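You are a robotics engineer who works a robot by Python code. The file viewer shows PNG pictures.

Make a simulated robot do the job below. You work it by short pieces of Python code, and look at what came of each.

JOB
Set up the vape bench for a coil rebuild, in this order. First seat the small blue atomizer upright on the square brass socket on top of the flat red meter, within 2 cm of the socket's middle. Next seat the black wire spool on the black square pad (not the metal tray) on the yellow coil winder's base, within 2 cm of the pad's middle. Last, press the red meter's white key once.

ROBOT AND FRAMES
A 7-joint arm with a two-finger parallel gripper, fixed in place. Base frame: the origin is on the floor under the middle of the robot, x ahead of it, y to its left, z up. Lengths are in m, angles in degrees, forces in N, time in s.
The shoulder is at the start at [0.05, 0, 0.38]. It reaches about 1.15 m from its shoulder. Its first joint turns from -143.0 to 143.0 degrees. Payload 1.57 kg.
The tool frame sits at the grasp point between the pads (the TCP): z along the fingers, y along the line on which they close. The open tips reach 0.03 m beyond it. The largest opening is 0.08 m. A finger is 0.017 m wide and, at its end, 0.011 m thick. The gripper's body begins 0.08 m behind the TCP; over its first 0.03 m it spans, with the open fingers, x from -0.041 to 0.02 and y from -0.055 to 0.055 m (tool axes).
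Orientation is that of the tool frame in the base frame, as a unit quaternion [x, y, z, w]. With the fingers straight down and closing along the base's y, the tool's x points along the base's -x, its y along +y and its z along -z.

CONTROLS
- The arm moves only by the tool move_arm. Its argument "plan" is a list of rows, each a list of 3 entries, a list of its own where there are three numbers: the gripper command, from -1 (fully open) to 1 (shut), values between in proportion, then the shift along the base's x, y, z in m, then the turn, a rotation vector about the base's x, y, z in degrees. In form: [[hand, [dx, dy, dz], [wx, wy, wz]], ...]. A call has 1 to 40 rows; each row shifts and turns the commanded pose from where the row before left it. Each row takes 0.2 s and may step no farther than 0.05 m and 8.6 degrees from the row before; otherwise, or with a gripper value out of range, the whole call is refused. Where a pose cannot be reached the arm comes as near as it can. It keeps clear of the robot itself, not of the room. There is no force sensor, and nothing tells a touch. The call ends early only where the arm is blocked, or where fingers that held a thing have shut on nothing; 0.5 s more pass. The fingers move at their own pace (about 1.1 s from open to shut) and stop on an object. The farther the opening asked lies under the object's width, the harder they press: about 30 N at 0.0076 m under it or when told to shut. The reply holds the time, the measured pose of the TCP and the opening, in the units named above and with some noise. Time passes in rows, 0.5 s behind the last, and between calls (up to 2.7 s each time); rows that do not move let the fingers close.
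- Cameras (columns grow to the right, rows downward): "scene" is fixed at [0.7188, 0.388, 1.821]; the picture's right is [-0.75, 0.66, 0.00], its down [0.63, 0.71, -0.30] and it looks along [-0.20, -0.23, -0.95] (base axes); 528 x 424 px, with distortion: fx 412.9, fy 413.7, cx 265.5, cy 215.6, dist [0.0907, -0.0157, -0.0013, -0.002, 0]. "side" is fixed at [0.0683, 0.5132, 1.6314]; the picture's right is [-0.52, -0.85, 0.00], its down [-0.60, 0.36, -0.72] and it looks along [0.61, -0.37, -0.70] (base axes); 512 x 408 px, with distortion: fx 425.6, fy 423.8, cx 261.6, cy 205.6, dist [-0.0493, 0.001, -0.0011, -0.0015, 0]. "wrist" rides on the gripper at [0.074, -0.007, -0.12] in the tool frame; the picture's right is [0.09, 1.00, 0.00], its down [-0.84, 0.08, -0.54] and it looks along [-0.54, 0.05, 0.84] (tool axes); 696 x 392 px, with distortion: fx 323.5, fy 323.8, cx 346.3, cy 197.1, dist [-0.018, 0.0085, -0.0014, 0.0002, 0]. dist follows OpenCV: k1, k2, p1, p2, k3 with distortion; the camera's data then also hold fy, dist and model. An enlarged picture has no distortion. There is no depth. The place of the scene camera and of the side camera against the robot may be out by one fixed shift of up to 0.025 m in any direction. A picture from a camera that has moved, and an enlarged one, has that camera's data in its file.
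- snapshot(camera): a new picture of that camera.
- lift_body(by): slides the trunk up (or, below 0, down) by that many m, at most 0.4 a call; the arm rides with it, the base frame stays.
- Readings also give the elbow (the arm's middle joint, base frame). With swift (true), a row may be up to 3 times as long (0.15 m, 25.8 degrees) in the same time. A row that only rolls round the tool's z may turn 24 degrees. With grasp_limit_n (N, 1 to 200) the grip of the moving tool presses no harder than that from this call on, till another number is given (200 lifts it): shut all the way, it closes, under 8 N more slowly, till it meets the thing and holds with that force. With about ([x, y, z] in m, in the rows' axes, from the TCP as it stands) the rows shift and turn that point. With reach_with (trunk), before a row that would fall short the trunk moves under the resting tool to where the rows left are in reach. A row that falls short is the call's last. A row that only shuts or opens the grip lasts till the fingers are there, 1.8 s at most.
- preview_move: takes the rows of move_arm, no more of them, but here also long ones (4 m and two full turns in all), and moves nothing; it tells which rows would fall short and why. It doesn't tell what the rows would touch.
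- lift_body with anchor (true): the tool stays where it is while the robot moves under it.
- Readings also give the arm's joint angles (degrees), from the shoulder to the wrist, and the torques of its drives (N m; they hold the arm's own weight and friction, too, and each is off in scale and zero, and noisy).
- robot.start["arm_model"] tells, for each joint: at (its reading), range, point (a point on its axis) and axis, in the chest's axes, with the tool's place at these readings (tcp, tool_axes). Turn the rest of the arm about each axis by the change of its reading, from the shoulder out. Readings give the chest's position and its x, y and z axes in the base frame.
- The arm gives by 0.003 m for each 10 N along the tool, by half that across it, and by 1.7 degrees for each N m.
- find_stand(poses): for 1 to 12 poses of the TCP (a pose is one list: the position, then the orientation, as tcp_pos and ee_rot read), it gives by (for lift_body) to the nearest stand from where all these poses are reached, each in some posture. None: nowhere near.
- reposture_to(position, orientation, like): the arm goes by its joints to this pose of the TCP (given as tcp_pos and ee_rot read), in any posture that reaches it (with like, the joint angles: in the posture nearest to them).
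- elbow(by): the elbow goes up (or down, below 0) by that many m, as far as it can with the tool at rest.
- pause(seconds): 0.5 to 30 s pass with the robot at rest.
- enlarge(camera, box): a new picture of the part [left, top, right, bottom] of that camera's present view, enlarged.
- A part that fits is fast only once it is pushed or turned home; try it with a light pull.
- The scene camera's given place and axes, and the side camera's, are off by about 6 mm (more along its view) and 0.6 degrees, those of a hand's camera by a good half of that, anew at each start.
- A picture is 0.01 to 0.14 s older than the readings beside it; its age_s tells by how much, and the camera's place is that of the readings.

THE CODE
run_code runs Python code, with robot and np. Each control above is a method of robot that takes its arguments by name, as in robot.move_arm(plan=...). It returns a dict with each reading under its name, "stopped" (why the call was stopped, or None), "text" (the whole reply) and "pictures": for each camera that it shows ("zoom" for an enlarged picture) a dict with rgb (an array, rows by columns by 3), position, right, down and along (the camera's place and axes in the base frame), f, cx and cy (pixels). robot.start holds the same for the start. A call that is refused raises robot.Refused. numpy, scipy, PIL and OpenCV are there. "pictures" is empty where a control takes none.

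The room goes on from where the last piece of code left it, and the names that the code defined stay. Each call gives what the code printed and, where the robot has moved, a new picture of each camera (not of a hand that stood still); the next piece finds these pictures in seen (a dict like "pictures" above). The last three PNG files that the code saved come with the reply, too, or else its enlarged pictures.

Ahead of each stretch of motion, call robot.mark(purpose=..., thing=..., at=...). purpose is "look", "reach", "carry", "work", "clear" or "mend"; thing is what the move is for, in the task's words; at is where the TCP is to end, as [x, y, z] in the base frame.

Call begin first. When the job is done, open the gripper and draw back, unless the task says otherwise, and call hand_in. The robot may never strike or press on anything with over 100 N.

Request:
begin()

```text
The code runs in /workdir/runs/start0.
clock: 0.0
tcp_pos: [0.3967, -0.0084, 0.7373]
ee_rot: [0.0, 1.0, -0.001, 0.0]
grip_width: 0.08
joint angles: [7.4, -0.9, -3.0, 18.8, 6.3, 35.8, -5.8]
joint torques: [0.43, -7.52, 0.95, -3.69, 0.04, -0.06, -0.01]
elbow: [0.1606, 0.0162, 0.9963]
trunk travel left (down, up): [-0.1, 0.11]
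chest position: [-0.0001, 0.0008, 0.4655]
chest axes: [[1.0, 0.0, -0.0004], [0.0, 1.0, -0.001], [0.0004, 0.001, 1.0]]
at 0 s; pictures: scene, wrist, side
```

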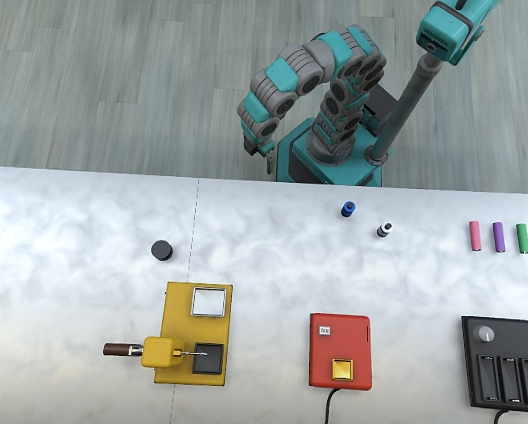

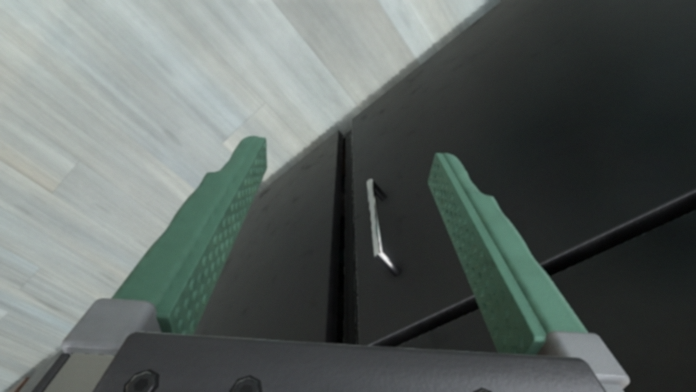

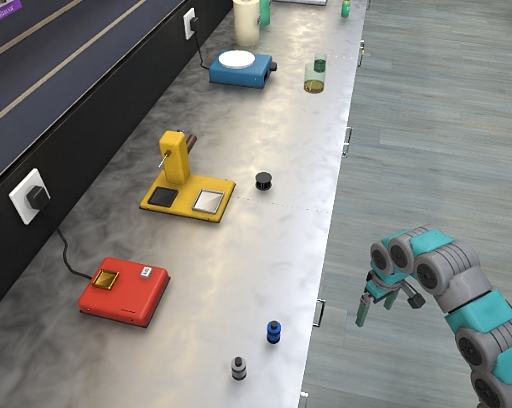

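```python
import cv2
from PIL import Image
print(robot.start.keys())
print(robot.start['text'])
print(robot.start['arm_model'])
for k,p in robot.start['pictures'].items():
    print(k,{a:b for a,b in p.items() if a!='rgb'})
Z={}
def enl(name,cam,box):
    r=robot.enlarge(camera=cam,box=box)
    p=r['pictures']['zoom']; Z[name]=p
    Image.fromarray(p['rgb']).save(name+'.png')
    print(name,p['rgb'].shape,{a:b for a,b in p.items() if a!='rgb'})
    return p
enl('sc_atom','scene',[325,185,405,249])
enl('si_atom','side',[215,310,305,390])
enl('sc_meter','scene',[290,300,400,400])
```

```text
dict_keys(['stopped', 'text', 'clock', 'tcp_pos', 'ee_rot', 'grip_width', 'joint angles', 'joint torques', 'elbow', 'trunk travel left (down, up)', 'chest position', 'chest axes', 'pictures', 'arm_model'])
clock: 0.0
tcp_pos: [0.3967, -0.0084, 0.7373]
ee_rot: [0.0, 1.0, -0.001, 0.0]
grip_width: 0.08
joint angles: [7.4, -0.9, -3.0, 18.8, 6.3, 35.8, -5.8]
joint torques: [0.43, -7.52, 0.95, -3.69, 0.04, -0.06, -0.01]
elbow: [0.1606, 0.0162, 0.9963]
trunk travel left (down, up): [-0.1, 0.11]
chest position: [-0.0001, 0.0008, 0.4655]
chest axes: [[1.0, 0.0, -0.0004], [0.0, 1.0, -0.001], [0.0004, 0.001, 1.0]]
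{'at': [7.42, -0.92, -3.01, 18.83, 6.31, 35.78, -5.83], 'range': [[-141.0, 141.0], [-24.0, 37.0], [-36.0, 36.0], [-17.0, 37.0], [-164.0, 164.0], [-39.0, 39.0], [-172.0, 172.0]], 'point': [[0.0498, -0.0004, -0.0847], [0.0463, -0.0002, 0.1442], [0.0399, 0.0043, 0.2879], [0.1577, 0.0138, 0.5293], [0.226, 0.0068, 0.5508], [0.3959, -0.0104, 0.4886], [0.3959, -0.0104, 0.4286]], 'axis': [[0.0004, 0.001, -1.0], [0.3874, 2.9749, 0.0032], [1.9809, -0.2581, 0.0969], [0.5339, 3.9424, -0.4152], [0.9494, -0.0971, 0.2988], [0.3043, 2.9845, 0.003], [0.0008, 0.0009, -1.0]], 'slides': [False, False, False, False, False, False, False], 'tcp': [0.396, -0.0102, 0.2736], 'tool_axes': [[-1.0, -0.0001, -0.0008], [-0.0001, 1.0, 0.0009], [0.0008, 0.0009, -1.0]]}
scene {'position': array([0.7188, 0.388 , 1.821 ]), 'right': array([-0.7504,  0.661 ,  0.    ]), 'down': array([ 0.6295,  0.7147, -0.3049]), 'along': array([-0.2015, -0.2288, -0.9524]), 'f': 412.9, 'cx': 265.5, 'cy': 215.6, 'fy': 413.7, 'dist': array([ 0.0907, -0.0157, -0.0013, -0.002 ,  0.    ]), 'model': 'radial', 'age_s': 0.066}
wrist {'position': array([ 0.3235, -0.0152,  0.8572]), 'right': array([-0.0928,  0.9956, -0.0011]), 'down': array([0.8369, 0.0786, 0.5417]), 'along': array([ 0.5393,  0.0494, -0.8406]), 'f': 323.5, 'cx': 346.3, 'cy': 197.1, 'fy': 323.8, 'dist': array([-0.018 ,  0.0085, -0.0014,  0.0002,  0.    ]), 'model': 'radial', 'age_s': 0.034}
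side {'position': array([0.0683, 0.5132, 1.6314]), 'right': array([-0.5207, -0.8538,  0.    ]), 'down': array([-0.5952,  0.363 , -0.717 ]), 'along': array([ 0.6121, -0.3733, -0.6971]), 'f': 425.6, 'cx': 261.6, 'cy': 205.6, 'fy': 423.8, 'dist': array([-0.0493,  0.001 , -0.0011, -0.0015,  0.    ]), 'model': 'radial', 'age_s': 0.072}
sc_atom (425, 528, 3) {'position': array([0.7188, 0.388 , 1.821 ]), 'right': array([-0.7504,  0.661 ,  0.    ]), 'down': array([ 0.6295,  0.7147, -0.3049]), 'along': array([-0.2015, -0.2288, -0.9524]), 'f': 2751.7, 'cx': -395.1, 'cy': 203.1, 'age_s': 0.066}
si_atom (410, 512, 3) {'position': array([0.0683, 0.5132, 1.6314]), 'right': array([-0.5207, -0.8538,  0.    ]), 'down': array([-0.5952,  0.363 , -0.717 ]), 'along': array([ 0.6121, -0.3733, -0.6971]), 'f': 2123.3, 'cx': 263.3, 'cy': -525.2, 'age_s': 0.072}
sc_meter (425, 528, 3) {'position': array([0.7188, 0.388 , 1.821 ]), 'right': array([-0.7504,  0.661 ,  0.    ]), 'down': array([ 0.6295,  0.7147, -0.3049]), 'along': array([-0.2015, -0.2288, -0.9524]), 'f': 1793.3, 'cx': -77.8, 'cy': -362.3, 'age_s': 0.066}
at 0 s; pictures: sc_atom.png, si_atom.png, sc_meter.png
```

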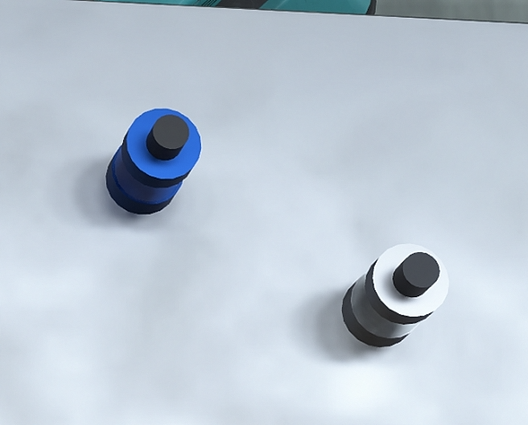

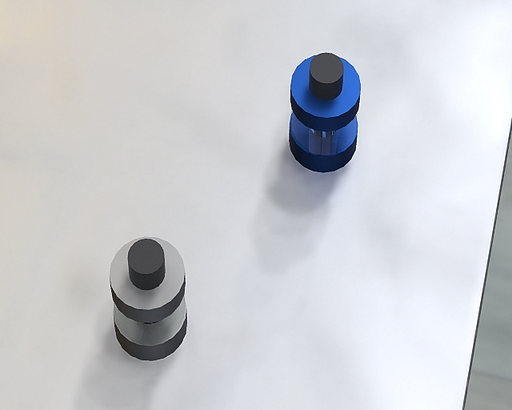

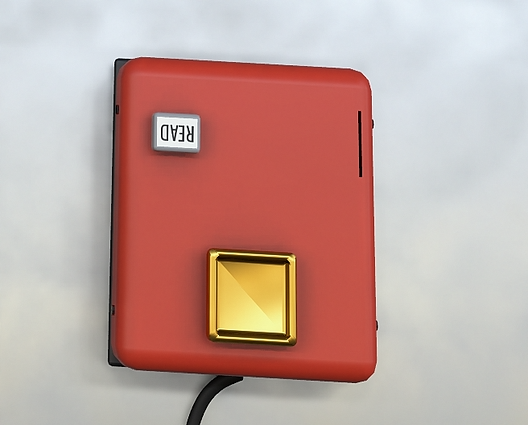

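```python
enl('si_meter','side',[72,245,182,333])
enl('sc_wind','scene',[100,275,245,392])
enl('si_wind','side',[125,122,250,228])
```

```text
si_meter (410, 512, 3) {'position': array([0.0683, 0.5132, 1.6314]), 'right': array([-0.5207, -0.8538,  0.    ]), 'down': array([-0.5952,  0.363 , -0.717 ]), 'along': array([ 0.6121, -0.3733, -0.6971]), 'f': 1933.0, 'cx': 873.2, 'cy': -180.3, 'age_s': 0.072}
sc_wind (425, 528, 3) {'position': array([0.7188, 0.388 , 1.821 ]), 'right': array([-0.7504,  0.661 ,  0.    ]), 'down': array([ 0.6295,  0.7147, -0.3049]), 'along': array([-0.2015, -0.2288, -0.9524]), 'f': 1523.6, 'cx': 601.0, 'cy': -215.6, 'age_s': 0.066}
si_wind (410, 512, 3) {'position': array([0.0683, 0.5132, 1.6314]), 'right': array([-0.5207, -0.8538,  0.    ]), 'down': array([-0.5952,  0.363 , -0.717 ]), 'along': array([ 0.6121, -0.3733, -0.6971]), 'f': 1628.8, 'cx': 540.8, 'cy': 322.8, 'age_s': 0.072}
at 0 s; pictures: si_meter.png, sc_wind.png, si_wind.png
```

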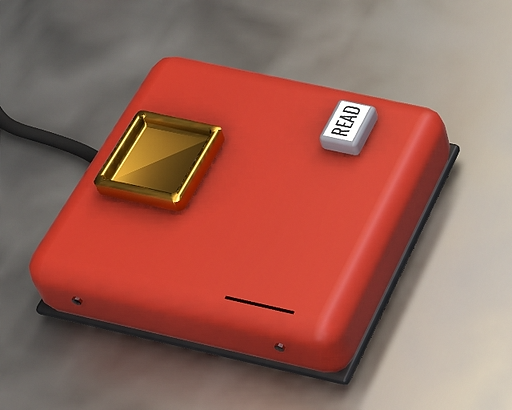

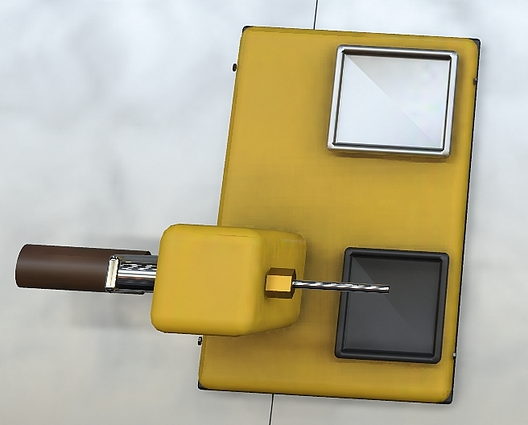

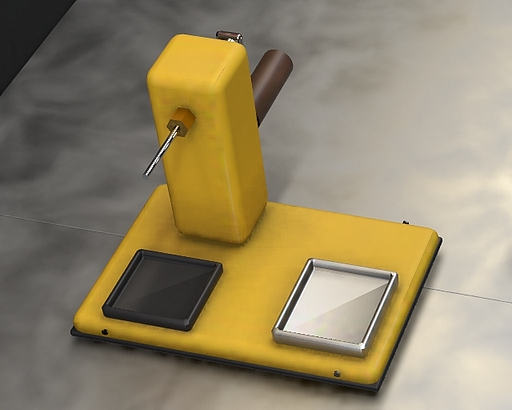

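```python
enl('sc_spool','scene',[127,222,197,278])
enl('si_spool','side',[229,153,299,209])
enl('si_grip','side',[340,255,440,335])
```

```text
sc_spool (425, 528, 3) {'position': array([0.7188, 0.388 , 1.821 ]), 'right': array([-0.7504,  0.661 ,  0.    ]), 'down': array([ 0.6295,  0.7147, -0.3049]), 'along': array([-0.2015, -0.2288, -0.9524]), 'f': 3154.4, 'cx': 1047.1, 'cy': -48.9, 'age_s': 0.066}
si_spool (410, 512, 3) {'position': array([0.0683, 0.5132, 1.6314]), 'right': array([-0.5207, -0.8538,  0.    ]), 'down': array([-0.5952,  0.363 , -0.717 ]), 'along': array([ 0.6121, -0.3733, -0.6971]), 'f': 3094.5, 'cx': 238.1, 'cy': 384.4, 'age_s': 0.072}
si_grip (410, 512, 3) {'position': array([0.0683, 0.5132, 1.6314]), 'right': array([-0.5207, -0.8538,  0.    ]), 'down': array([-0.5952,  0.363 , -0.717 ]), 'along': array([ 0.6121, -0.3733, -0.6971]), 'f': 2116.7, 'cx': -390.7, 'cy': -247.6, 'age_s': 0.072}
at 0 s; pictures: sc_spool.png, si_spool.png, si_grip.png
```

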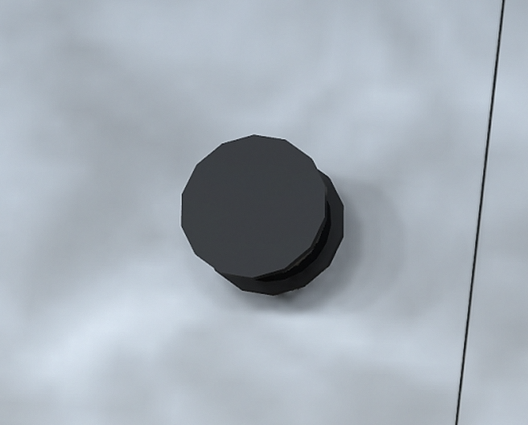

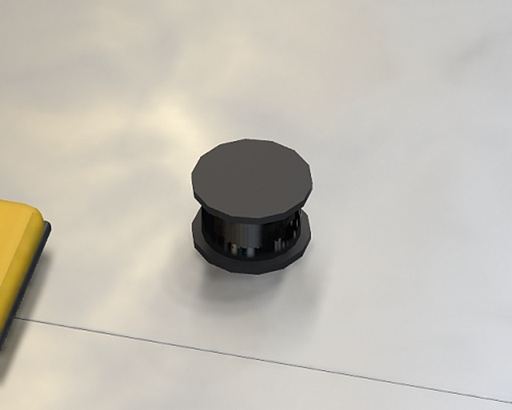

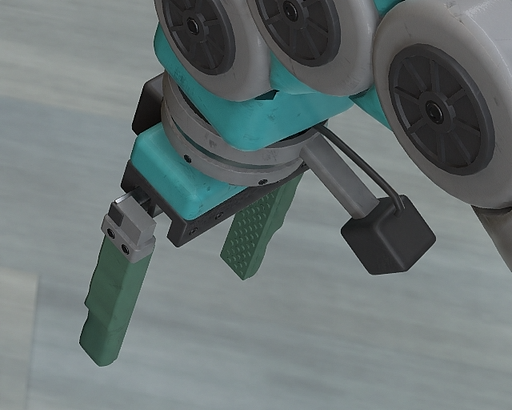

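```python
np.set_printoptions(precision=4,suppress=True,linewidth=150)
from scipy.spatial.transform import Rotation as R
def ray(p,uv):
    u,v=uv
    if 'dist' in p and p.get('dist') is not None:
        K=np.array([[p['f'],0,p['cx']],[0,p.get('fy',p['f']),p['cy']],[0,0,1]])
        x,y=cv2.undistortPoints(np.array([[[u,v]]],float),K,np.array(p['dist'],float))[0,0]
    else:
        x,y=(u-p['cx'])/p['f'],(v-p['cy'])/p['f']
    d=np.array(p['along'])+x*np.array(p['right'])+y*np.array(p['down'])
    return np.array(p['position']),d/np.linalg.norm(d)
def proj(p,X):
    X=np.atleast_2d(X)-p['position']
    c=np.stack([X@p['right'],X@p['down'],X@p['along']],1)
    if 'dist' in p and p.get('dist') is not None:
        K=np.array([[p['f'],0,p['cx']],[0,p.get('fy',p['f']),p['cy']],[0,0,1]])
        return cv2.projectPoints(c,np.zeros(3),np.zeros(3),K,np.array(p['dist'],float))[0][:,0]
    return c[:,:2]/c[:,2:]*p['f']+[p['cx'],p['cy']]
def tri(*obs):
    A=np.zeros((3,3));b=np.zeros(3);rs=[]
    for p,uv in obs:
        if isinstance(p,str):p=Z[p]
        o,d=ray(p,uv);M=np.eye(3)-np.outer(d,d);A+=M;b+=M@o;rs.append((o,M))
    X=np.linalg.solve(A,b)
    return X,[round(float(np.linalg.norm(M@(X-o))),4) for o,M in rs]
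def onz(p,uv,z):
    if isinstance(p,str):p=Z[p]
    o,d=ray(p,uv);return o+d*(z-o[2])/d[2]
pairs={'atomtop':(('sc_atom',(170,131.5)),('si_atom',(326,68))),
'greytop':(('sc_atom',(420,270)),('si_atom',(146,256))),
'key':(('sc_meter',(177,132)),('si_meter',(347,120))),
'socket':(('sc_meter',(253,297)),('si_meter',(160,157))),
'spooltop':(('sc_spool',(254,206)),('si_spool',(252,178))),
'pad':(('sc_wind',(392,305)),('si_wind',(163,289))),
'tray':(('sc_wind',(394,101)),('si_wind',(336,304))),
'mandtip':(('sc_wind',(389,289)),('si_wind',(146,174))),
'mandroot':(('sc_wind',(294,284)),('si_wind',(177,127))),
'slit1':(('sc_meter',(360,111)),('si_meter',(294,312))),
'slit2':(('sc_meter',(361,177)),('si_meter',(225,297))),
}
for k,v in pairs.items(): print(k,*tri(*v))
tcp=np.array(robot.start['tcp_pos'])
print(proj(Z['si_grip'],[tcp+[0,.045,-.03],tcp+[0,-.045,-.03]]))
enl('sc_grip','scene',[225,115,305,180])
print(proj(Z['sc_grip'],[tcp+[0,.045,-.03],tcp+[0,-.045,-.03]]))
```

```text
atomtop [0.3849 0.2908 0.9704] [0.0035, 0.0035]
greytop [0.3578 0.3774 0.9708] [0.0034, 0.0034]
key [0.6087 0.4416 0.9701] [0.0026, 0.0026]
socket [0.6322 0.5151 0.9687] [0.0023, 0.0023]
spooltop [0.7533 0.088  0.9467] [0.0018, 0.0018]
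pad [0.8156 0.3278 0.947 ] [0.0021, 0.0021]
tray [0.746  0.2438 0.9492] [0.0018, 0.0018]
mandtip [0.8008 0.3275 1.0476] [0.0013, 0.0013]
mandroot [0.8339 0.2953 1.0466] [0.0013, 0.0013]
slit1 [0.5373 0.4915 0.9614] [0.0027, 0.0027]
slit2 [0.558  0.5125 0.9615] [0.0028, 0.0028]
[[ 97.3946 360.876 ]
 [235.7979 276.0892]]
sc_grip (425, 528, 3) {'position': array([0.7188, 0.388 , 1.821 ]), 'right': array([-0.7504,  0.661 ,  0.    ]), 'down': array([ 0.6295,  0.7147, -0.3049]), 'along': array([-0.2015, -0.2288, -0.9524]), 'f': 2727.8, 'cx': 267.0, 'cy': 659.0, 'age_s': 0.066}
[[288.3259 400.3765]
 [155.668  261.6703]]
at 0 s; pictures: sc_grip.png
```

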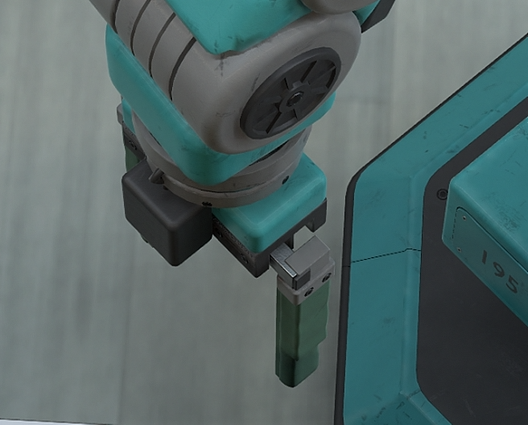

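```python
def ori(az,tilt,roll=0):
    # fingers lean 'tilt' from straight down toward azimuth az
    return R.from_euler('z',az,degrees=True)*R.from_euler('y',-tilt,degrees=True)*R.from_quat([0,1,0,0])*R.from_euler('z',roll,degrees=True)
sc=robot.start['pictures']['scene']; si=robot.start['pictures']['side']
for uv in [(0,167),(198,178),(380,187),(527,193)]: print('edge',onz(sc,uv,0.915))
for uv in [(300,407),(331,211),(367,0)]: print('edge',onz(si,uv,0.915))
for uv in [(0,298),(130,140),(215,35)]: print('back',onz(si,uv,0.915))
T={'atom':([0.378,0.285,0.95],41),'socket':([0.625,0.51,1.0],41),'socket_up':([0.625,0.51,1.03],41),'spool':([0.74,0.085,0.95],20),'pad':([0.80,0.32,0.975],30),'pad_up':([0.80,0.32,1.0],30),'key':([0.595,0.43,0.995],38)}
for k,(p,az) in T.items():
    for t in (0,20,30,40,45,50,60):
        r=robot.find_stand(poses=[list(p)+list(ori(az,t).as_quat())])
        print(k,t,r['text'].replace('\n',' | ')[:150])
```

```text
edge [ 0.9088 -0.3217  0.915 ]
edge [ 0.5852 -0.0049  0.915 ]
edge [0.2796 0.295  0.915 ]
edge [0.0449 0.524  0.915 ]
edge [0.259 0.323 0.915]
edge [ 0.5951 -0.0023  0.915 ]
edge [ 1.6783 -1.0823  0.915 ]
back [0.7418 0.7161 0.915 ]
back [1.1279 0.3118 0.915 ]
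back [ 1.6735 -0.2385  0.915 ]
atom 0 by: None
atom 20 by: 0.1
atom 30 by: 0.1
atom 40 by: 0.1
atom 45 by: 0.1
atom 50 by: 0.1
atom 60 by: 0.0
socket 0 by: None
socket 20 by: None
socket 30 by: None
socket 40 by: None
socket 45 by: None
socket 50 by: None
socket 60 by: 0.1
socket_up 0 by: None
socket_up 20 by: None
socket_up 30 by: None
socket_up 40 by: None
socket_up 45 by: None
socket_up 50 by: None
socket_up 60 by: None
spool 0 by: None
spool 20 by: None
spool 30 by: None
spool 40 by: 0.1
spool 45 by: 0.1
spool 50 by: 0.1
spool 60 by: 0.1
pad 0 by: None
pad 20 by: None
pad 30 by: None
pad 40 by: None
pad 45 by: None
pad 50 by: None
pad 60 by: 0.1
pad_up 0 by: None
pad_up 20 by: None
pad_up 30 by: None
pad_up 40 by: None
pad_up 45 by: None
pad_up 50 by: None
pad_up 60 by: None
key 0 by: None
key 20 by: None
key 30 by: None
key 40 by: None
key 45 by: 0.1
key 50 by: 0.1
key 60 by: 0.1
at 0 s; pictures: scene, wrist, side
```

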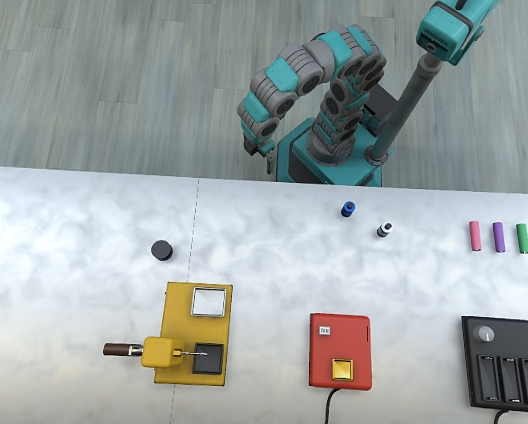

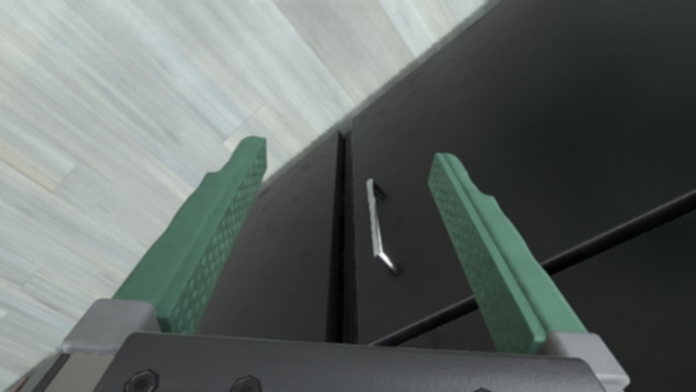

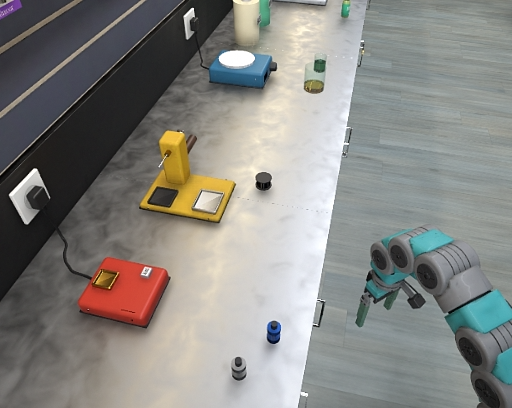

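```python
enl('sc_arm','scene',[230,15,410,160])
enl('si_arm','side',[345,215,512,348])
enl('si_arm2','side',[400,300,512,408])
r=robot.preview_move(plan=[[-1,[0,0,0.2],[0,-45,0]]])
print(r)
```

```text
sc_arm (425, 528, 3) {'position': array([0.7188, 0.388 , 1.821 ]), 'right': array([-0.7504,  0.661 ,  0.    ]), 'down': array([ 0.6295,  0.7147, -0.3049]), 'along': array([-0.2015, -0.2288, -0.9524]), 'f': 1222.2, 'cx': 104.5, 'cy': 583.3, 'age_s': 0.066}
si_arm (410, 512, 3) {'position': array([0.0683, 0.5132, 1.6314]), 'right': array([-0.5207, -0.8538,  0.    ]), 'down': array([-0.5952,  0.363 , -0.717 ]), 'along': array([ 0.6121, -0.3733, -0.6971]), 'f': 1253.1, 'cx': -246.3, 'cy': -25.9, 'age_s': 0.072}
si_arm2 (410, 512, 3) {'position': array([0.0683, 0.5132, 1.6314]), 'right': array([-0.5207, -0.8538,  0.    ]), 'down': array([-0.5952,  0.363 , -0.717 ]), 'along': array([ 0.6121, -0.3733, -0.6971]), 'f': 1519.9, 'cx': -450.4, 'cy': -342.0, 'age_s': 0.072}
{'stopped': None, 'text': 'every row is in reach', 'every row is in reach': '', 'pictures': {}}
at 0 s; pictures: scene, wrist, side, sc_arm.png, si_arm.png, si_arm2.png
```

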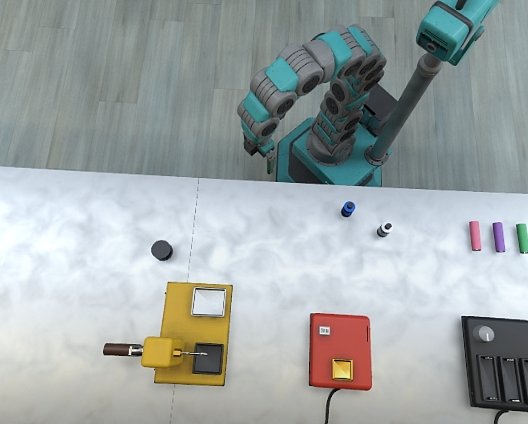

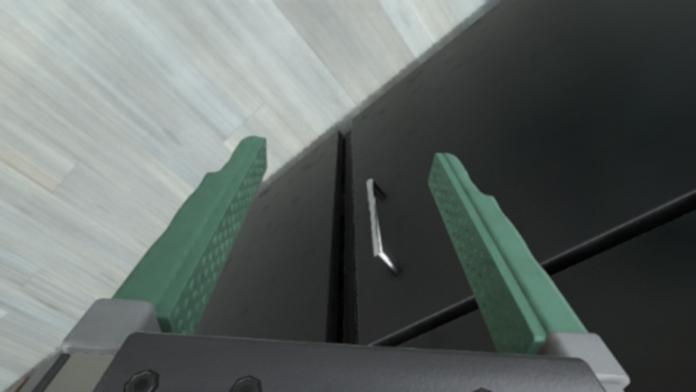

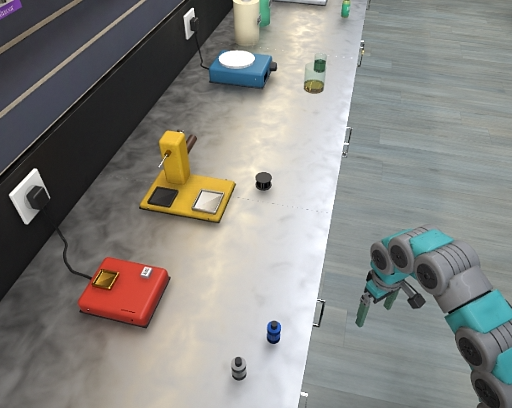

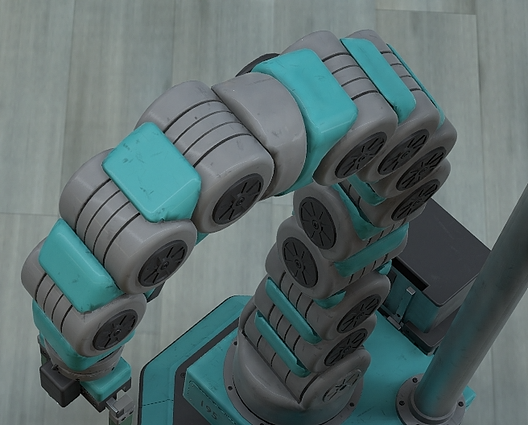

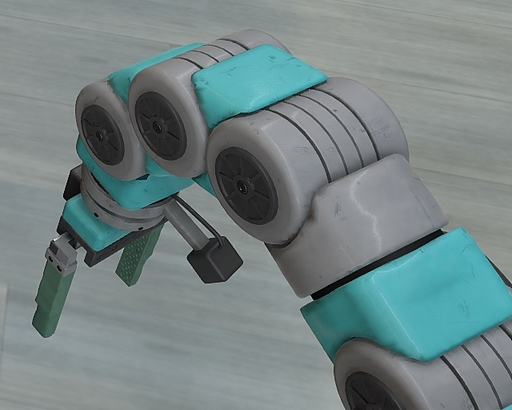

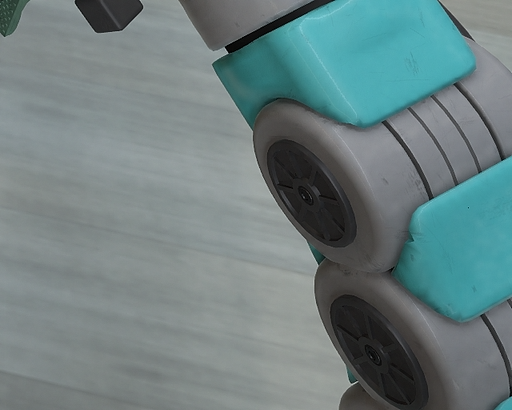

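```python
from scipy.optimize import least_squares
def Rx(a):c,s=np.cos(a),np.sin(a);return np.array([[1,0,0],[0,c,-s],[0,s,c]])
def Ry(a):c,s=np.cos(a),np.sin(a);return np.array([[c,0,s],[0,1,0],[-s,0,c]])
def Rz(a):c,s=np.cos(a),np.sin(a);return np.array([[c,-s,0],[s,c,0],[0,0,1]])
L=0.072
def fk(q,cz=0.4655):
    q=np.radians(q);p=np.array([0.0497,0.0004,cz]);M=Rz(-q[0]);P=[];Ms=[]
    seq=[(Ry,1,L)]*3+[(Rx,2,L)]*2+[(Ry,3,L)]*4+[(Rz,4,0.0633)]+[(Ry,5,L)]*2+[(Ry,5,0.06)]
    for f,i,l in seq:
        P.append(p.copy());M=M@f(q[i]);Ms.append(M);p=p+M[:,2]*l
    P.append(p.copy());M=M@Rz(q[6]);Ms.append(M);p=p+M[:,2]*0.155;P.append(p);Ms.append(M)
    return np.array(P),Ms
am=robot.start['arm_model']
P,Ms=fk(am['at'],0);print(P[[2,4,8,9,12,13,14]]);print(np.array(am['point'][1:]+[am['tcp']]));print(Ms[-1])
P,Ms=fk(am['at'])
for nm,i,a,b in [('6c',12,(115,332),('si_arm',(102,133))),('6b',11,(163,264),('si_arm',(158,126))),('6a',10,(239,200),('si_arm',(243,186))),('4d',8,(361,155),('si_arm2',(307,194))),('4c',7,(404,152),('si_arm2',(374,355)))]:
    X,e=tri(('sc_arm',a),b);print(nm,X,e,Ms[i].T@(X-P[i]), X-P[i])
for uv in [(176,265),(123,180),(175,243),(123,200),(140,232)]: print(onz('sc_grip',uv,0.7373+0.1)-tcp)
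enl('sc_grip2','scene',[238,125,282,165])
enl('si_grip2','side',[355,262,405,302])
enl('wr0','wrist',[180,100,530,297])
```

```text
[[ 0.0463  0.0008  0.144 ]
 [ 0.0399  0.0055  0.2877]
 [ 0.1579  0.0152  0.5291]
 [ 0.2263  0.0082  0.5506]
 [ 0.3962 -0.0091  0.4883]
 [ 0.3962 -0.0091  0.4283]
 [ 0.3963 -0.0091  0.2733]]
[[ 0.0463 -0.0002  0.1442]
 [ 0.0399  0.0043  0.2879]
 [ 0.1577  0.0138  0.5293]
 [ 0.226   0.0068  0.5508]
 [ 0.3959 -0.0104  0.4886]
 [ 0.3959 -0.0104  0.4286]
 [ 0.396  -0.0102  0.2736]]
[[-1.     -0.0001  0.0003]
 [-0.0001  1.      0.0001]
 [-0.0003  0.0001 -1.    ]]
6c [0.3972 0.0364 0.9699] [0.0024, 0.0024] [ 0.0037  0.0454 -0.016 ] [0.0009 0.0456 0.016 ]
6b [0.355  0.0424 1.0267] [0.0036, 0.0036] [-0.0051  0.0471 -0.0142] [0.0006 0.0473 0.0145]
6a [0.2872 0.0494 1.049 ] [0.0038, 0.0038] [-0.0121  0.0471 -0.0082] [0.0008 0.0473 0.014 ]
4d [0.1616 0.0638 1.0033] [0.0051, 0.0051] [-0.014   0.0475  0.0014] [0.0037 0.0486 0.0087]
4c [0.1039 0.0688 0.9608] [0.0057, 0.0057] [-0.0127  0.0492  0.006 ] [0.0041 0.0503 0.0085]
[0.0325 0.013  0.1   ]
[ 0.024  -0.0295  0.1   ]
[0.0265 0.0054 0.1   ]
[ 0.0297 -0.0228  0.1   ]
[ 0.0338 -0.0075  0.1   ]
sc_grip2 (425, 528, 3) {'position': array([0.7188, 0.388 , 1.821 ]), 'right': array([-0.7504,  0.661 ,  0.    ]), 'down': array([ 0.6295,  0.7147, -0.3049]), 'along': array([-0.2015, -0.2288, -0.9524]), 'f': 4432.6, 'cx': 322.6, 'cy': 965.5, 'age_s': 0.066}
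si_grip2 (410, 512, 3) {'position': array([0.0683, 0.5132, 1.6314]), 'right': array([-0.5207, -0.8538,  0.    ]), 'down': array([-0.5952,  0.363 , -0.717 ]), 'along': array([ 0.6121, -0.3733, -0.6971]), 'f': 4259.6, 'cx': -938.7, 'cy': -569.9, 'age_s': 0.072}
wr0 (390, 696, 3) {'position': array([ 0.3235, -0.0152,  0.8572]), 'right': array([-0.0928,  0.9956, -0.0011]), 'down': array([0.8369, 0.0786, 0.5417]), 'along': array([ 0.5393,  0.0494, -0.8406]), 'f': 636.4, 'cx': 330.7, 'cy': 191.3, 'age_s': 0.034}
at 0 s; pictures: sc_grip2.png, si_grip2.png, wr0.png
```

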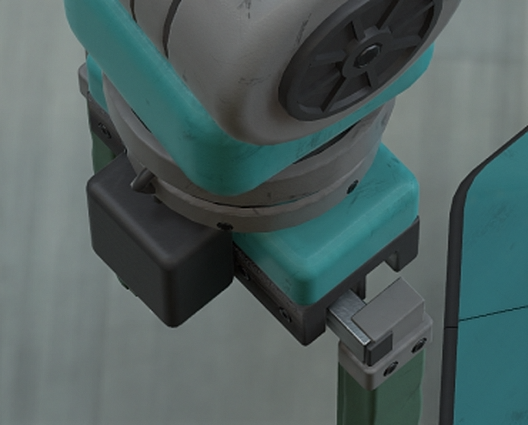

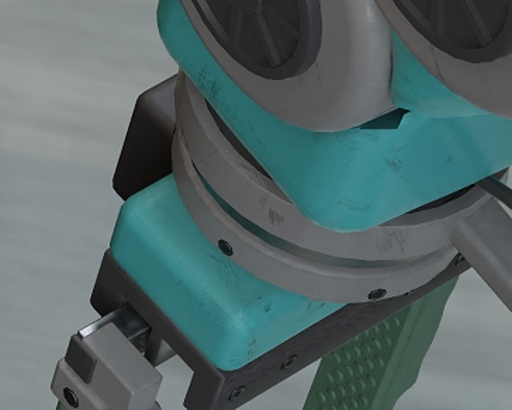

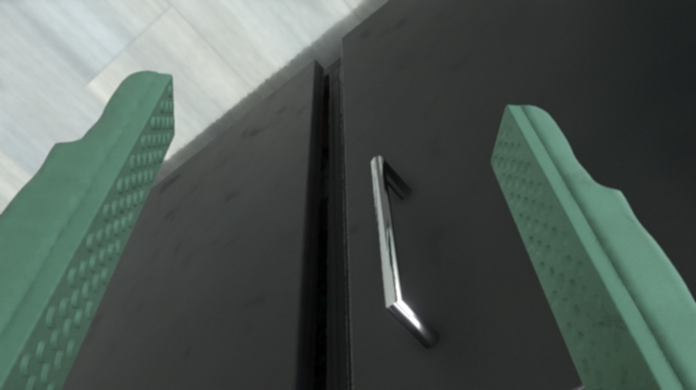

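```python
Z['scene0']=sc;Z['side0']=si
def camof(n): return 0 if n.startswith('sc') else (1 if n.startswith('si') else 2)
def adj(n,c):
    p=dict(Z[n]);k=camof(n)
    A=np.stack([p['right'],p['down'],p['along']],1)
    u,_,vt=np.linalg.svd(A);A=u@vt
    d=c[3+6*k:9+6*k]
    p['position']=p['position']+A@d[:3]+(c[:3] if k<2 else 0)
    A=A@R.from_rotvec(d[3:]).as_matrix()
    p['right'],p['down'],p['along']=A.T
    return p
known=[]  # (point, lateral dir for half-width, image, uv, sigma px)
P,Ms=fk(am['at'])
for nm,i,a,b in [('6c',12,(115,332),('si_arm',(102,133))),('6b',11,(163,264),('si_arm',(158,126))),('6a',10,(239,200),('si_arm',(243,186))),('4d',8,(361,155),('si_arm2',(307,194))),('4c',7,(404,152),('si_arm2',(374,355)))]:
    known.append((P[i],Ms[i][:,1],'sc_arm',a,2));known.append((P[i],Ms[i][:,1],b[0],b[1],2))
for i,a in [(6,(421,170)),(5,(415,201)),(2,(358,315)),(1,(346,348))]: known.append((P[i],Ms[i][:,1],'sc_arm',a,2.5))
t0=P[-1];o3=np.zeros(3)
known+= [(t0+[0,.0455,-.03],o3,'si_grip',(98,354),6),(t0+[0,-.0455,-.03],o3,'si_grip',(238,268),6),(t0+[0,.0455,-.03],o3,'sc_grip',(296,372),8)]
pairs['screwW']=(('sc_wind',(234,67)),('si_wind',(405,222)))
pairs['screwW2']=(('sc_wind',(476,81)),('si_wind',(337,374)))
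pairs['screwW3']=(('sc_wind',(455,355)),('si_wind',(105,332)))
pairs['screwM1']=(('sc_meter',(373,124)),('si_meter',(280,347)))
pairs['screwM2']=(('sc_meter',(377,325)),('si_meter',(77,300)))
pairs={k:list(v) for k,v in pairs.items()}
sig=np.array([.012]*3+([.004,.004,.007]+[np.radians(.4)]*3)*2+[.0022,.0022,.003]+[np.radians(.25)]*3)
def ba(show=True):
    global C,X
    names=list(pairs);X0=np.array([tri(*pairs[k])[0] for k in names])
    def res(x):
        c=x[:21];w=x[21];Xs=x[22:].reshape(-1,3);cache={}
        def g(n):
            if n not in cache:cache[n]=adj(n,c)
            return cache[n]
        r=[c/sig,[(w-.047)/.003]]
        for p,d,n,uv,s in known:r.append((proj(g(n),p+w*d)[0]-uv)/s)
        for k,Xk in zip(names,Xs):
            for n,uv in pairs[k]:r.append((proj(g(n),Xk)[0]-uv)/(1.5 if camof(n)<2 else max(1.0,Z[n]['f']/400)))
        return np.concatenate(r)
    s=least_squares(res,np.r_[np.zeros(21),.047,X0.ravel()],x_scale=0.01,loss='soft_l1')
    C=s.x[:21];X=dict(zip(names,s.x[22:].reshape(-1,3)))
    sd=np.sqrt(np.diag(np.linalg.inv(s.jac.T@s.jac)))
    if show:
        print('c/sig',C/sig,'w',s.x[21],'rms',np.sqrt(np.mean(s.fun**2)),'max',abs(s.fun).max())
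        for i,k in enumerate(names):print(k,X[k],sd[22+3*i:25+3*i],[np.round(proj(adj(n,C),X[k])[0]-uv,1).tolist() for n,uv in pairs[k]])
    return s
s=ba();print(s.fun[22:22+2*len(known)])
def A(n):return adj(n,C)
for z in (0.89,0.9,0.91):
    print(z,'seam',onz(A('scene0'),(198,178),z),onz(A('side0'),(331,211),z))
    print(' atom base',onz(A('sc_atom'),(142,179),z),onz(A('si_atom'),(323,141),z),' spool base',onz(A('sc_spool'),(274,226),z),onz(A('si_spool'),(252,236),z))
```

```text
c/sig [ 0.1259  0.5965 -1.0119  0.3699  1.6613  0.1063  0.7134 -0.7826 -1.0869  0.9229 -0.1652  0.0887 -0.3192  0.0292 -3.238   0.     -0.      0.
 -0.     -0.      0.    ] w 0.0476692148484519 rms 0.5088813000478537 max 3.2380042896847434
atomtop [0.3858 0.2917 0.9504] [0.0013 0.002  0.0019] [[0.2, 0.3], [0.4, -0.1]]
greytop [0.3575 0.3787 0.9492] [0.0015 0.0021 0.0021] [[-0.0, -0.0], [-0.0, 0.0]]
key [0.6101 0.4466 0.9454] [0.0022 0.0023 0.0028] [[0.2, 0.3], [0.3, -0.1]]
socket [0.6332 0.5213 0.9424] [0.0024 0.0025 0.0031] [[-0.3, -0.4], [-0.4, 0.1]]
spooltop [0.7592 0.0918 0.9266] [0.0021 0.0024 0.0025] [[-0.2, -0.4], [-0.5, 0.2]]
pad [0.8204 0.3338 0.9215] [0.0026 0.0026 0.0033] [[0.2, 0.4], [0.5, -0.1]]
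tray [0.7506 0.2484 0.9263] [0.0023 0.0024 0.0029] [[-0.1, -0.2], [-0.3, 0.1]]
mandtip [0.8056 0.3345 1.0241] [0.0025 0.0026 0.003 ] [[-0.1, -0.2], [-0.2, 0.1]]
mandroot [0.8394 0.3024 1.0233] [0.0026 0.0027 0.003 ] [[0.0, 0.1], [0.1, -0.0]]
slit1 [0.5374 0.4961 0.9362] [0.0022 0.0023 0.0029] [[-0.1, -0.1], [-0.1, 0.0]]
slit2 [0.558  0.5177 0.9357] [0.0023 0.0024 0.003 ] [[0.2, 0.2], [0.2, -0.0]]
screwW [0.8091 0.171  0.9162] [0.0024 0.0026 0.0031] [[0.2, 0.3], [0.4, -0.1]]
screwW2 [0.708  0.2686 0.9133] [0.0021 0.0023 0.0028] [[0.1, 0.2], [0.2, -0.1]]
screwW3 [0.8114 0.3762 0.9123] [0.0026 0.0026 0.0034] [[0.3, 0.4], [0.6, -0.1]]
screwM1 [0.534  0.5058 0.9227] [0.0022 0.0023 0.0029] [[-0.2, -0.3], [-0.3, 0.1]]
screwM2 [0.5963 0.5703 0.9222] [0.0025 0.0025 0.0032] [[-0.0, -0.1], [-0.1, 0.0]]
[ 0.4723  0.2174 -1.7897  1.2738 -0.2479  0.063   0.1834 -0.1072 -0.1243  0.3062 -0.236   0.1602  0.2253  0.479   0.2144  0.1953  0.0148  0.3197
  0.5816 -0.5553  0.1998 -0.4069  0.3052 -0.4759 -0.3973 -1.087  -1.0158 -1.0374 -0.536  -0.706  -0.118  -0.13   -0.1818  0.0269]
0.89 seam [ 0.5904 -0.004   0.89  ] [ 0.6064 -0.0098  0.89  ]
 atom base [0.3818 0.2901 0.89  ] [0.3893 0.2884 0.89  ]  spool base [0.7599 0.0879 0.89  ] [0.7686 0.0852 0.89  ]
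0.9 seam [0.5918 0.0004 0.9   ] [ 0.5991 -0.0025  0.9   ]
 atom base [0.3855 0.2913 0.9   ] [0.3849 0.2915 0.9   ]  spool base [0.7595 0.0913 0.9   ] [0.759  0.0911 0.9   ]
0.91 seam [0.5933 0.0049 0.91  ] [0.5917 0.0047 0.91  ]
 atom base [0.3892 0.2925 0.91  ] [0.3805 0.2947 0.91  ]  spool base [0.7591 0.0947 0.91  ] [0.7494 0.0971 0.91  ]
at 0 s; pictures: none, as the robot has not moved
```

```python
ZB=0.90
E=np.array([onz(A('scene0'),uv,ZB) for uv in [(0,167),(198,178),(380,187),(527,193)]]+[onz(A('side0'),uv,ZB) for uv in [(300,407),(331,211)]])
print(E)
u_,s_,vt=np.linalg.svd(E[:,:2]-E[:,:2].mean(0));n2=vt[1]*np.sign(vt[1][0]);N=np.r_[n2,0];U=np.array([-N[1],N[0],0]);D0=(E@N).mean();print(N,np.degrees(np.arctan2(N[1],N[0])),D0,E@N)
lo,hi=np.array(am['range']).T
th=np.linspace(0,2*np.pi,24,endpoint=False)
def armpts(q,cz):
    P,Ms=fk(q,cz);out=[]
    for i in range(13):
        l=np.linalg.norm(P[i+1]-P[i]);lat=i in(3,4)
        pts=[[.04*np.cos(t),y,.04*np.sin(t)] for t in th for y in(-.045,.045)] if i!=9 else []
        pts+=[[x,y,z] for x in(-.04,.04) for y in (-.042,.042) for z in np.linspace(0,l,8)]
        pts=np.array(pts)
        if lat:pts=pts[:,[1,0,2]]
        out.append(P[i]+pts@Ms[i].T)
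    return np.vstack(out)
def boxpts(a,b,n=3):return np.array([[x,y,z] for x in np.linspace(a[0],b[0],n) for y in np.linspace(a[1],b[1],n) for z in np.linspace(a[2],b[2],n)])
def handpts(w=0.08):
    return np.vstack([boxpts([-.0085,w/2,-.08],[.0085,w/2+.013,.03],5),boxpts([-.0085,-w/2-.013,-.08],[.0085,-w/2,.03],5),boxpts([-.02,-.045,-.125],[.02,.045,-.08]),boxpts([-.041,-.017,-.125],[-.02,.017,-.08]),boxpts([.056,-.022,-.15],[.1,.008,-.112]),[[.038*np.cos(t),.038*np.sin(t),-.125] for t in th]])
def benchd(p):
    a=D0-p@N;b=p[:,2]-ZB
    return np.where((a>0)&(b>0),np.hypot(a,b),np.maximum(a,b)).min()
def ik(p,Rm,q0,cz,w=1e-4):
    Rm=Rm.as_matrix();q0=np.clip(q0,lo+1e-3,hi-1e-3)
    def f(q):
        P,Ms=fk(q,cz);return np.r_[P[-1]-p,0.3*R.from_matrix(Ms[-1]@Rm.T).as_rotvec(),w*np.radians(q-q0)]
    s=least_squares(f,q0,bounds=(lo,hi));return s.x,np.linalg.norm(s.fun[:6])
CZ=0.4655+0.108
T={'atom':([0.378,0.285,0.932],41),'socket':([0.626,0.514,0.972],41.7),'socket_up':([0.626,0.514,0.995],41.7),'spool':([0.748,0.09,0.927],7.5),'pad':([0.81,0.329,0.947],23.4),'pad_up':([0.81,0.329,0.97],23.4),'key':([0.592,0.432,0.962],38.5)}
for k,(p,az) in T.items():
    for t in (45,55,60,65,70,75,80,90):
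        q,e=ik(np.array(p),ori(az,t),np.array([-az,5,0,10,0,10,0.]),CZ)
        print(k,t,q.round(1),round(e,4),'arm clr',round(benchd(armpts(q,CZ)),3))
```

```text
[[ 0.9194 -0.3155  0.9   ]
 [ 0.5918  0.0004  0.9   ]
 [ 0.2833  0.2986  0.9   ]
 [ 0.047   0.5256  0.9   ]
 [ 0.2558  0.3194  0.9   ]
 [ 0.5991 -0.0025  0.9   ]]
[0.693  0.7209 0.    ] 46.13280518738721 0.41067252403007576 [0.4097 0.4104 0.4116 0.4115 0.4075 0.4133]
atom 45 [-40.9  -5.9   0.   24.   -0.1  18.9  -0.1] 0.0 arm clr 0.137
atom 55 [-40.9  -8.    0.1  27.4  -0.1  13.1  -0.1] 0.0 arm clr 0.125
atom 60 [-40.9  -8.8   0.1  29.   -0.1  10.1  -0.1] 0.0 arm clr 0.119
atom 65 [-40.9  -9.6   0.1  30.6  -0.1   7.1  -0.1] 0.0 arm clr 0.114
atom 70 [-40.9 -10.3   0.1  32.2  -0.1   4.   -0.1] 0.0 arm clr 0.109
atom 75 [-40.8 -10.8   0.1  33.7  -0.1   0.9  -0.1] 0.0 arm clr 0.104
atom 80 [-40.8 -11.1   0.1  35.1  -0.1  -2.4  -0.1] 0.0 arm clr 0.1
atom 90 [-40.8 -11.2   0.   37.   -0.5  -7.7   0.4] 0.0114 arm clr 0.091
socket 45 [-41.7  17.8  -0.   -4.6  -0.   32.5   0. ] 0.0184 arm clr 0.002
socket 55 [-41.7  12.9  -0.    4.4  -0.   22.9   0. ] 0.0 arm clr 0.076
socket 60 [-41.7  10.9  -0.    8.3  -0.   18.    0. ] 0.0 arm clr 0.101
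socket 65 [-41.7   9.5  -0.   11.3   0.   13.7   0. ] 0.0 arm clr 0.101
socket 70 [-41.7   8.5  -0.   13.8   0.    9.8   0. ] 0.0 arm clr 0.087
socket 75 [-41.7   7.7  -0.   15.8   0.    6.2   0. ] 0.0 arm clr 0.073
socket 80 [-41.7   7.2  -0.   17.6   0.    2.6   0. ] 0.0 arm clr 0.06
socket 90 [-41.7   6.8  -0.   20.5   0.   -4.1   0. ] 0.0 arm clr 0.032
socket_up 45 [-41.7  17.4  -0.   -4.5  -0.   32.4   0. ] 0.0303 arm clr 0.012
socket_up 55 [-41.7  15.   -0.   -0.   -0.   26.7   0. ] 0.0 arm clr 0.047
socket_up 60 [-41.7  11.9  -0.    5.8  -0.   20.4   0. ] 0.0 arm clr 0.092
socket_up 65 [-41.7  10.2  -0.    9.3  -0.   15.7   0. ] 0.0 arm clr 0.111
socket_up 70 [-41.7   8.9  -0.   12.1  -0.   11.6   0. ] 0.0 arm clr 0.11
socket_up 75 [-41.7   8.1  -0.   14.3   0.    7.8   0. ] 0.0 arm clr 0.096
socket_up 80 [-41.7   7.4  -0.   16.3   0.    4.2   0. ] 0.0 arm clr 0.083
socket_up 90 [-41.7   6.8  -0.   19.4   0.   -2.7   0. ] 0.0 arm clr 0.055
spool 45 [-7.4  9.1  0.1  9.8 -0.  22.9 -0.2] 0.0 arm clr 0.108
spool 55 [-7.5  6.4  0.1 15.1 -0.1 15.1 -0.3] 0.0 arm clr 0.083
spool 60 [-8.   5.4  0.5 17.3 -1.2 11.5  0.2] 0.0 arm clr 0.07
spool 65 [-7.5  4.6  0.2 19.3 -0.1  8.  -0.3] 0.0 arm clr 0.056
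spool 70 [-7.5  4.   0.2 21.1 -0.2  4.5 -0.3] 0.0 arm clr 0.042
spool 75 [-7.5  3.6  0.2 22.7 -0.2  1.1 -0.3] 0.0 arm clr 0.028
spool 80 [-7.5  3.3  0.3 24.2 -0.3 -2.2 -0.2] 0.0 arm clr 0.014
spool 90 [-7.4  3.3  0.3 26.7 -0.4 -8.8 -0.1] 0.0 arm clr -0.013
pad 45 [-23.4  19.4   0.   -4.5   0.   30.   -0. ] 0.0384 arm clr -0.012
pad 55 [-23.4  19.5   0.   -4.3   0.   27.6  -0. ] 0.0049 arm clr -0.017
pad 60 [-23.4  15.4   0.    3.3   0.   20.2  -0. ] 0.0 arm clr 0.033
pad 65 [-23.4  13.4   0.    7.4   0.   15.1  -0.1] 0.0 arm clr 0.057
pad 70 [-23.4  12.1   0.   10.3   0.   10.8  -0.1] 0.0 arm clr 0.062
pad 75 [-23.4  11.2   0.   12.7   0.    6.9  -0.1] 0.0 arm clr 0.048
pad 80 [-23.4  10.6   0.1  14.6  -0.    3.3  -0.1] 0.0 arm clr 0.034
pad 90 [-23.5  10.1   0.1  17.6  -0.1  -3.5  -0. ] 0.0 arm clr 0.007
pad_up 45 [-23.4  18.9   0.   -4.4   0.   29.9  -0. ] 0.0495 arm clr -0.005
pad_up 55 [-23.4  19.1   0.   -4.2   0.   27.5  -0. ] 0.0159 arm clr -0.008
pad_up 60 [-23.4  18.3   0.   -2.6   0.   25.1  -0. ] 0.0 arm clr -0.002
pad_up 65 [-23.4  14.3   0.    4.8   0.   17.5  -0. ] 0.0 arm clr 0.049
pad_up 70 [-23.4  12.7   0.    8.4   0.   12.8  -0.1] 0.0 arm clr 0.066
pad_up 75 [-23.4  11.6   0.   11.    0.    8.7  -0.1] 0.0 arm clr 0.071
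pad_up 80 [-23.4  10.8   0.1  13.2  -0.    4.9  -0.1] 0.0 arm clr 0.057
pad_up 90 [-23.5  10.2   0.1  16.4  -0.1  -2.1  -0. ] 0.0 arm clr 0.03
key 45 [-38.5   9.6  -0.    7.3   0.   25.7   0. ] 0.0 arm clr 0.137
key 55 [-38.5   6.4  -0.   13.4   0.   17.4   0. ] 0.0 arm clr 0.118
key 60 [-38.    5.3  -0.3  15.8   0.8  13.7  -0.3] 0.0 arm clr 0.105
key 65 [-38.    4.3  -0.3  17.9   1.2  10.1  -0.6] 0.0 arm clr 0.091
key 70 [-38.5   3.6  -0.   19.8   0.    6.6   0. ] 0.0 arm clr 0.077
key 75 [-38.5   3.1  -0.   21.6   0.    3.2   0. ] 0.0 arm clr 0.063
key 80 [-38.5   2.7  -0.   23.1   0.   -0.2   0. ] 0.0 arm clr 0.05
key 90 [-38.5   2.5  -0.   25.8   0.   -6.9   0. ] 0.0 arm clr 0.022
at 0 s; pictures: none, as the robot has not moved
```

```python
for sgn in (1,-1):
  for k,(p,az) in T.items():
    for da in (-20,-10,0,10,20):
        t=50 if k=='key' else 66
        q,e=ik(np.array(p),ori(az+da,t,180),np.array([-az,5,0,10,sgn*25,10,sgn*155.]),CZ)
        if abs(q[2])<8: print(sgn,k,da,q.round(1),round(e,4),'arm clr',round(benchd(armpts(q,CZ)),3))
```

```text
1 atom 0 [-37.2  -9.8  -3.6  30.9  26.4   7.1 158. ] 0.0 arm clr 0.116
1 atom 10 [-32.2  -9.3   6.1  30.6  18.6   7.8 147.6] 0.0 arm clr 0.115
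1 socket 10 [-36.3   9.6  -0.1  11.4  21.1  14.1 157.9] 0.0 arm clr 0.087
1 socket 20 [-41.1  10.7   5.2   9.6  25.6  17.1 143.7] 0.0 arm clr 0.083
1 socket_up 10 [-35.7  10.3  -0.4   9.4  19.7  16.  160.7] 0.0 arm clr 0.107
1 socket_up 20 [-39.8  11.5   4.3   7.5  25.4  19.  147.1] 0.0 arm clr 0.095
1 spool 0 [  1.    4.3  -5.8  19.5  25.7   7.8 164.3] 0.0 arm clr 0.044
1 spool 10 [ -5.9   4.8   3.3  19.3  21.9   8.6 148.9] 0.0 arm clr 0.039
1 pad 0 [-12.1  12.3  -5.4   9.2  16.5  13.  172. ] 0.018 arm clr 0.061
1 pad 10 [-18.5  13.5  -0.1   7.4  18.9  15.4 160.6] 0.0 arm clr 0.058
1 pad 20 [-20.2  15.    3.3   5.2  28.2  18.7 146.7] 0.0 arm clr 0.044
1 pad_up 10 [-18.8  14.5   0.1   4.9  16.9  17.7 163.5] 0.0 arm clr 0.051
1 pad_up 20 [-20.2  16.5   3.3   1.8  26.4  21.4 151.4] 0.0 arm clr 0.029
1 key 10 [-29.4   8.1  -2.1  10.2  17.2  22.1 164.5] 0.0 arm clr 0.124
1 key 20 [-32.4   9.    1.6   9.1  19.8  24.  152.8] 0.0 arm clr 0.12
-1 atom -10 [ -49.6   -9.3   -5.9   30.6  -18.8    7.7 -147.7] 0.0 arm clr 0.108
-1 atom 0 [ -44.5   -9.8    3.8   30.9  -26.5    7.1 -158.2] 0.0 arm clr 0.114
-1 socket -20 [ -42.3   10.7   -5.2    9.6  -25.6   17.1 -143.6] 0.0 arm clr 0.083
-1 socket -10 [ -47.1    9.6    0.1   11.4  -21.1   14.1 -157.9] 0.0 arm clr 0.087
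-1 socket_up -20 [ -43.6   11.5   -4.3    7.5  -25.4   19.  -147.1] 0.0 arm clr 0.087
-1 socket_up -10 [ -47.7   10.3    0.4    9.4  -19.7   16.  -160.7] 0.0 arm clr 0.109
-1 spool -10 [  -8.9    4.8   -2.9   19.3  -22.1    8.6 -149.4] 0.0 arm clr 0.039
-1 spool 0 [ -16.     4.3    6.3   19.5  -26.     7.8 -164.8] 0.0 arm clr 0.045
-1 pad -20 [ -25.4   15.    -3.9    5.1  -27.3   18.8 -146.6] 0.0 arm clr 0.022
-1 pad -10 [ -28.3   13.5    0.1    7.4  -18.9   15.4 -160.7] 0.0 arm clr 0.05
-1 pad 0 [ -34.8   12.3    5.5    9.2  -16.6   12.9 -172. ] 0.0182 arm clr 0.062
-1 pad_up -20 [ -26.6   16.5   -3.2    1.8  -26.4   21.4 -151.5] 0.0 arm clr 0.007
-1 pad_up -10 [ -28.    14.5   -0.     4.9  -16.8   17.7 -163.5] 0.0 arm clr 0.042
-1 key -20 [ -44.6    9.    -1.6    9.1  -19.8   24.  -152.8] 0.0 arm clr 0.12
-1 key -10 [ -47.6    8.1    2.1   10.2  -17.2   22.1 -164.5] 0.0 arm clr 0.124
at 0 s; pictures: none, as the robot has not moved
```

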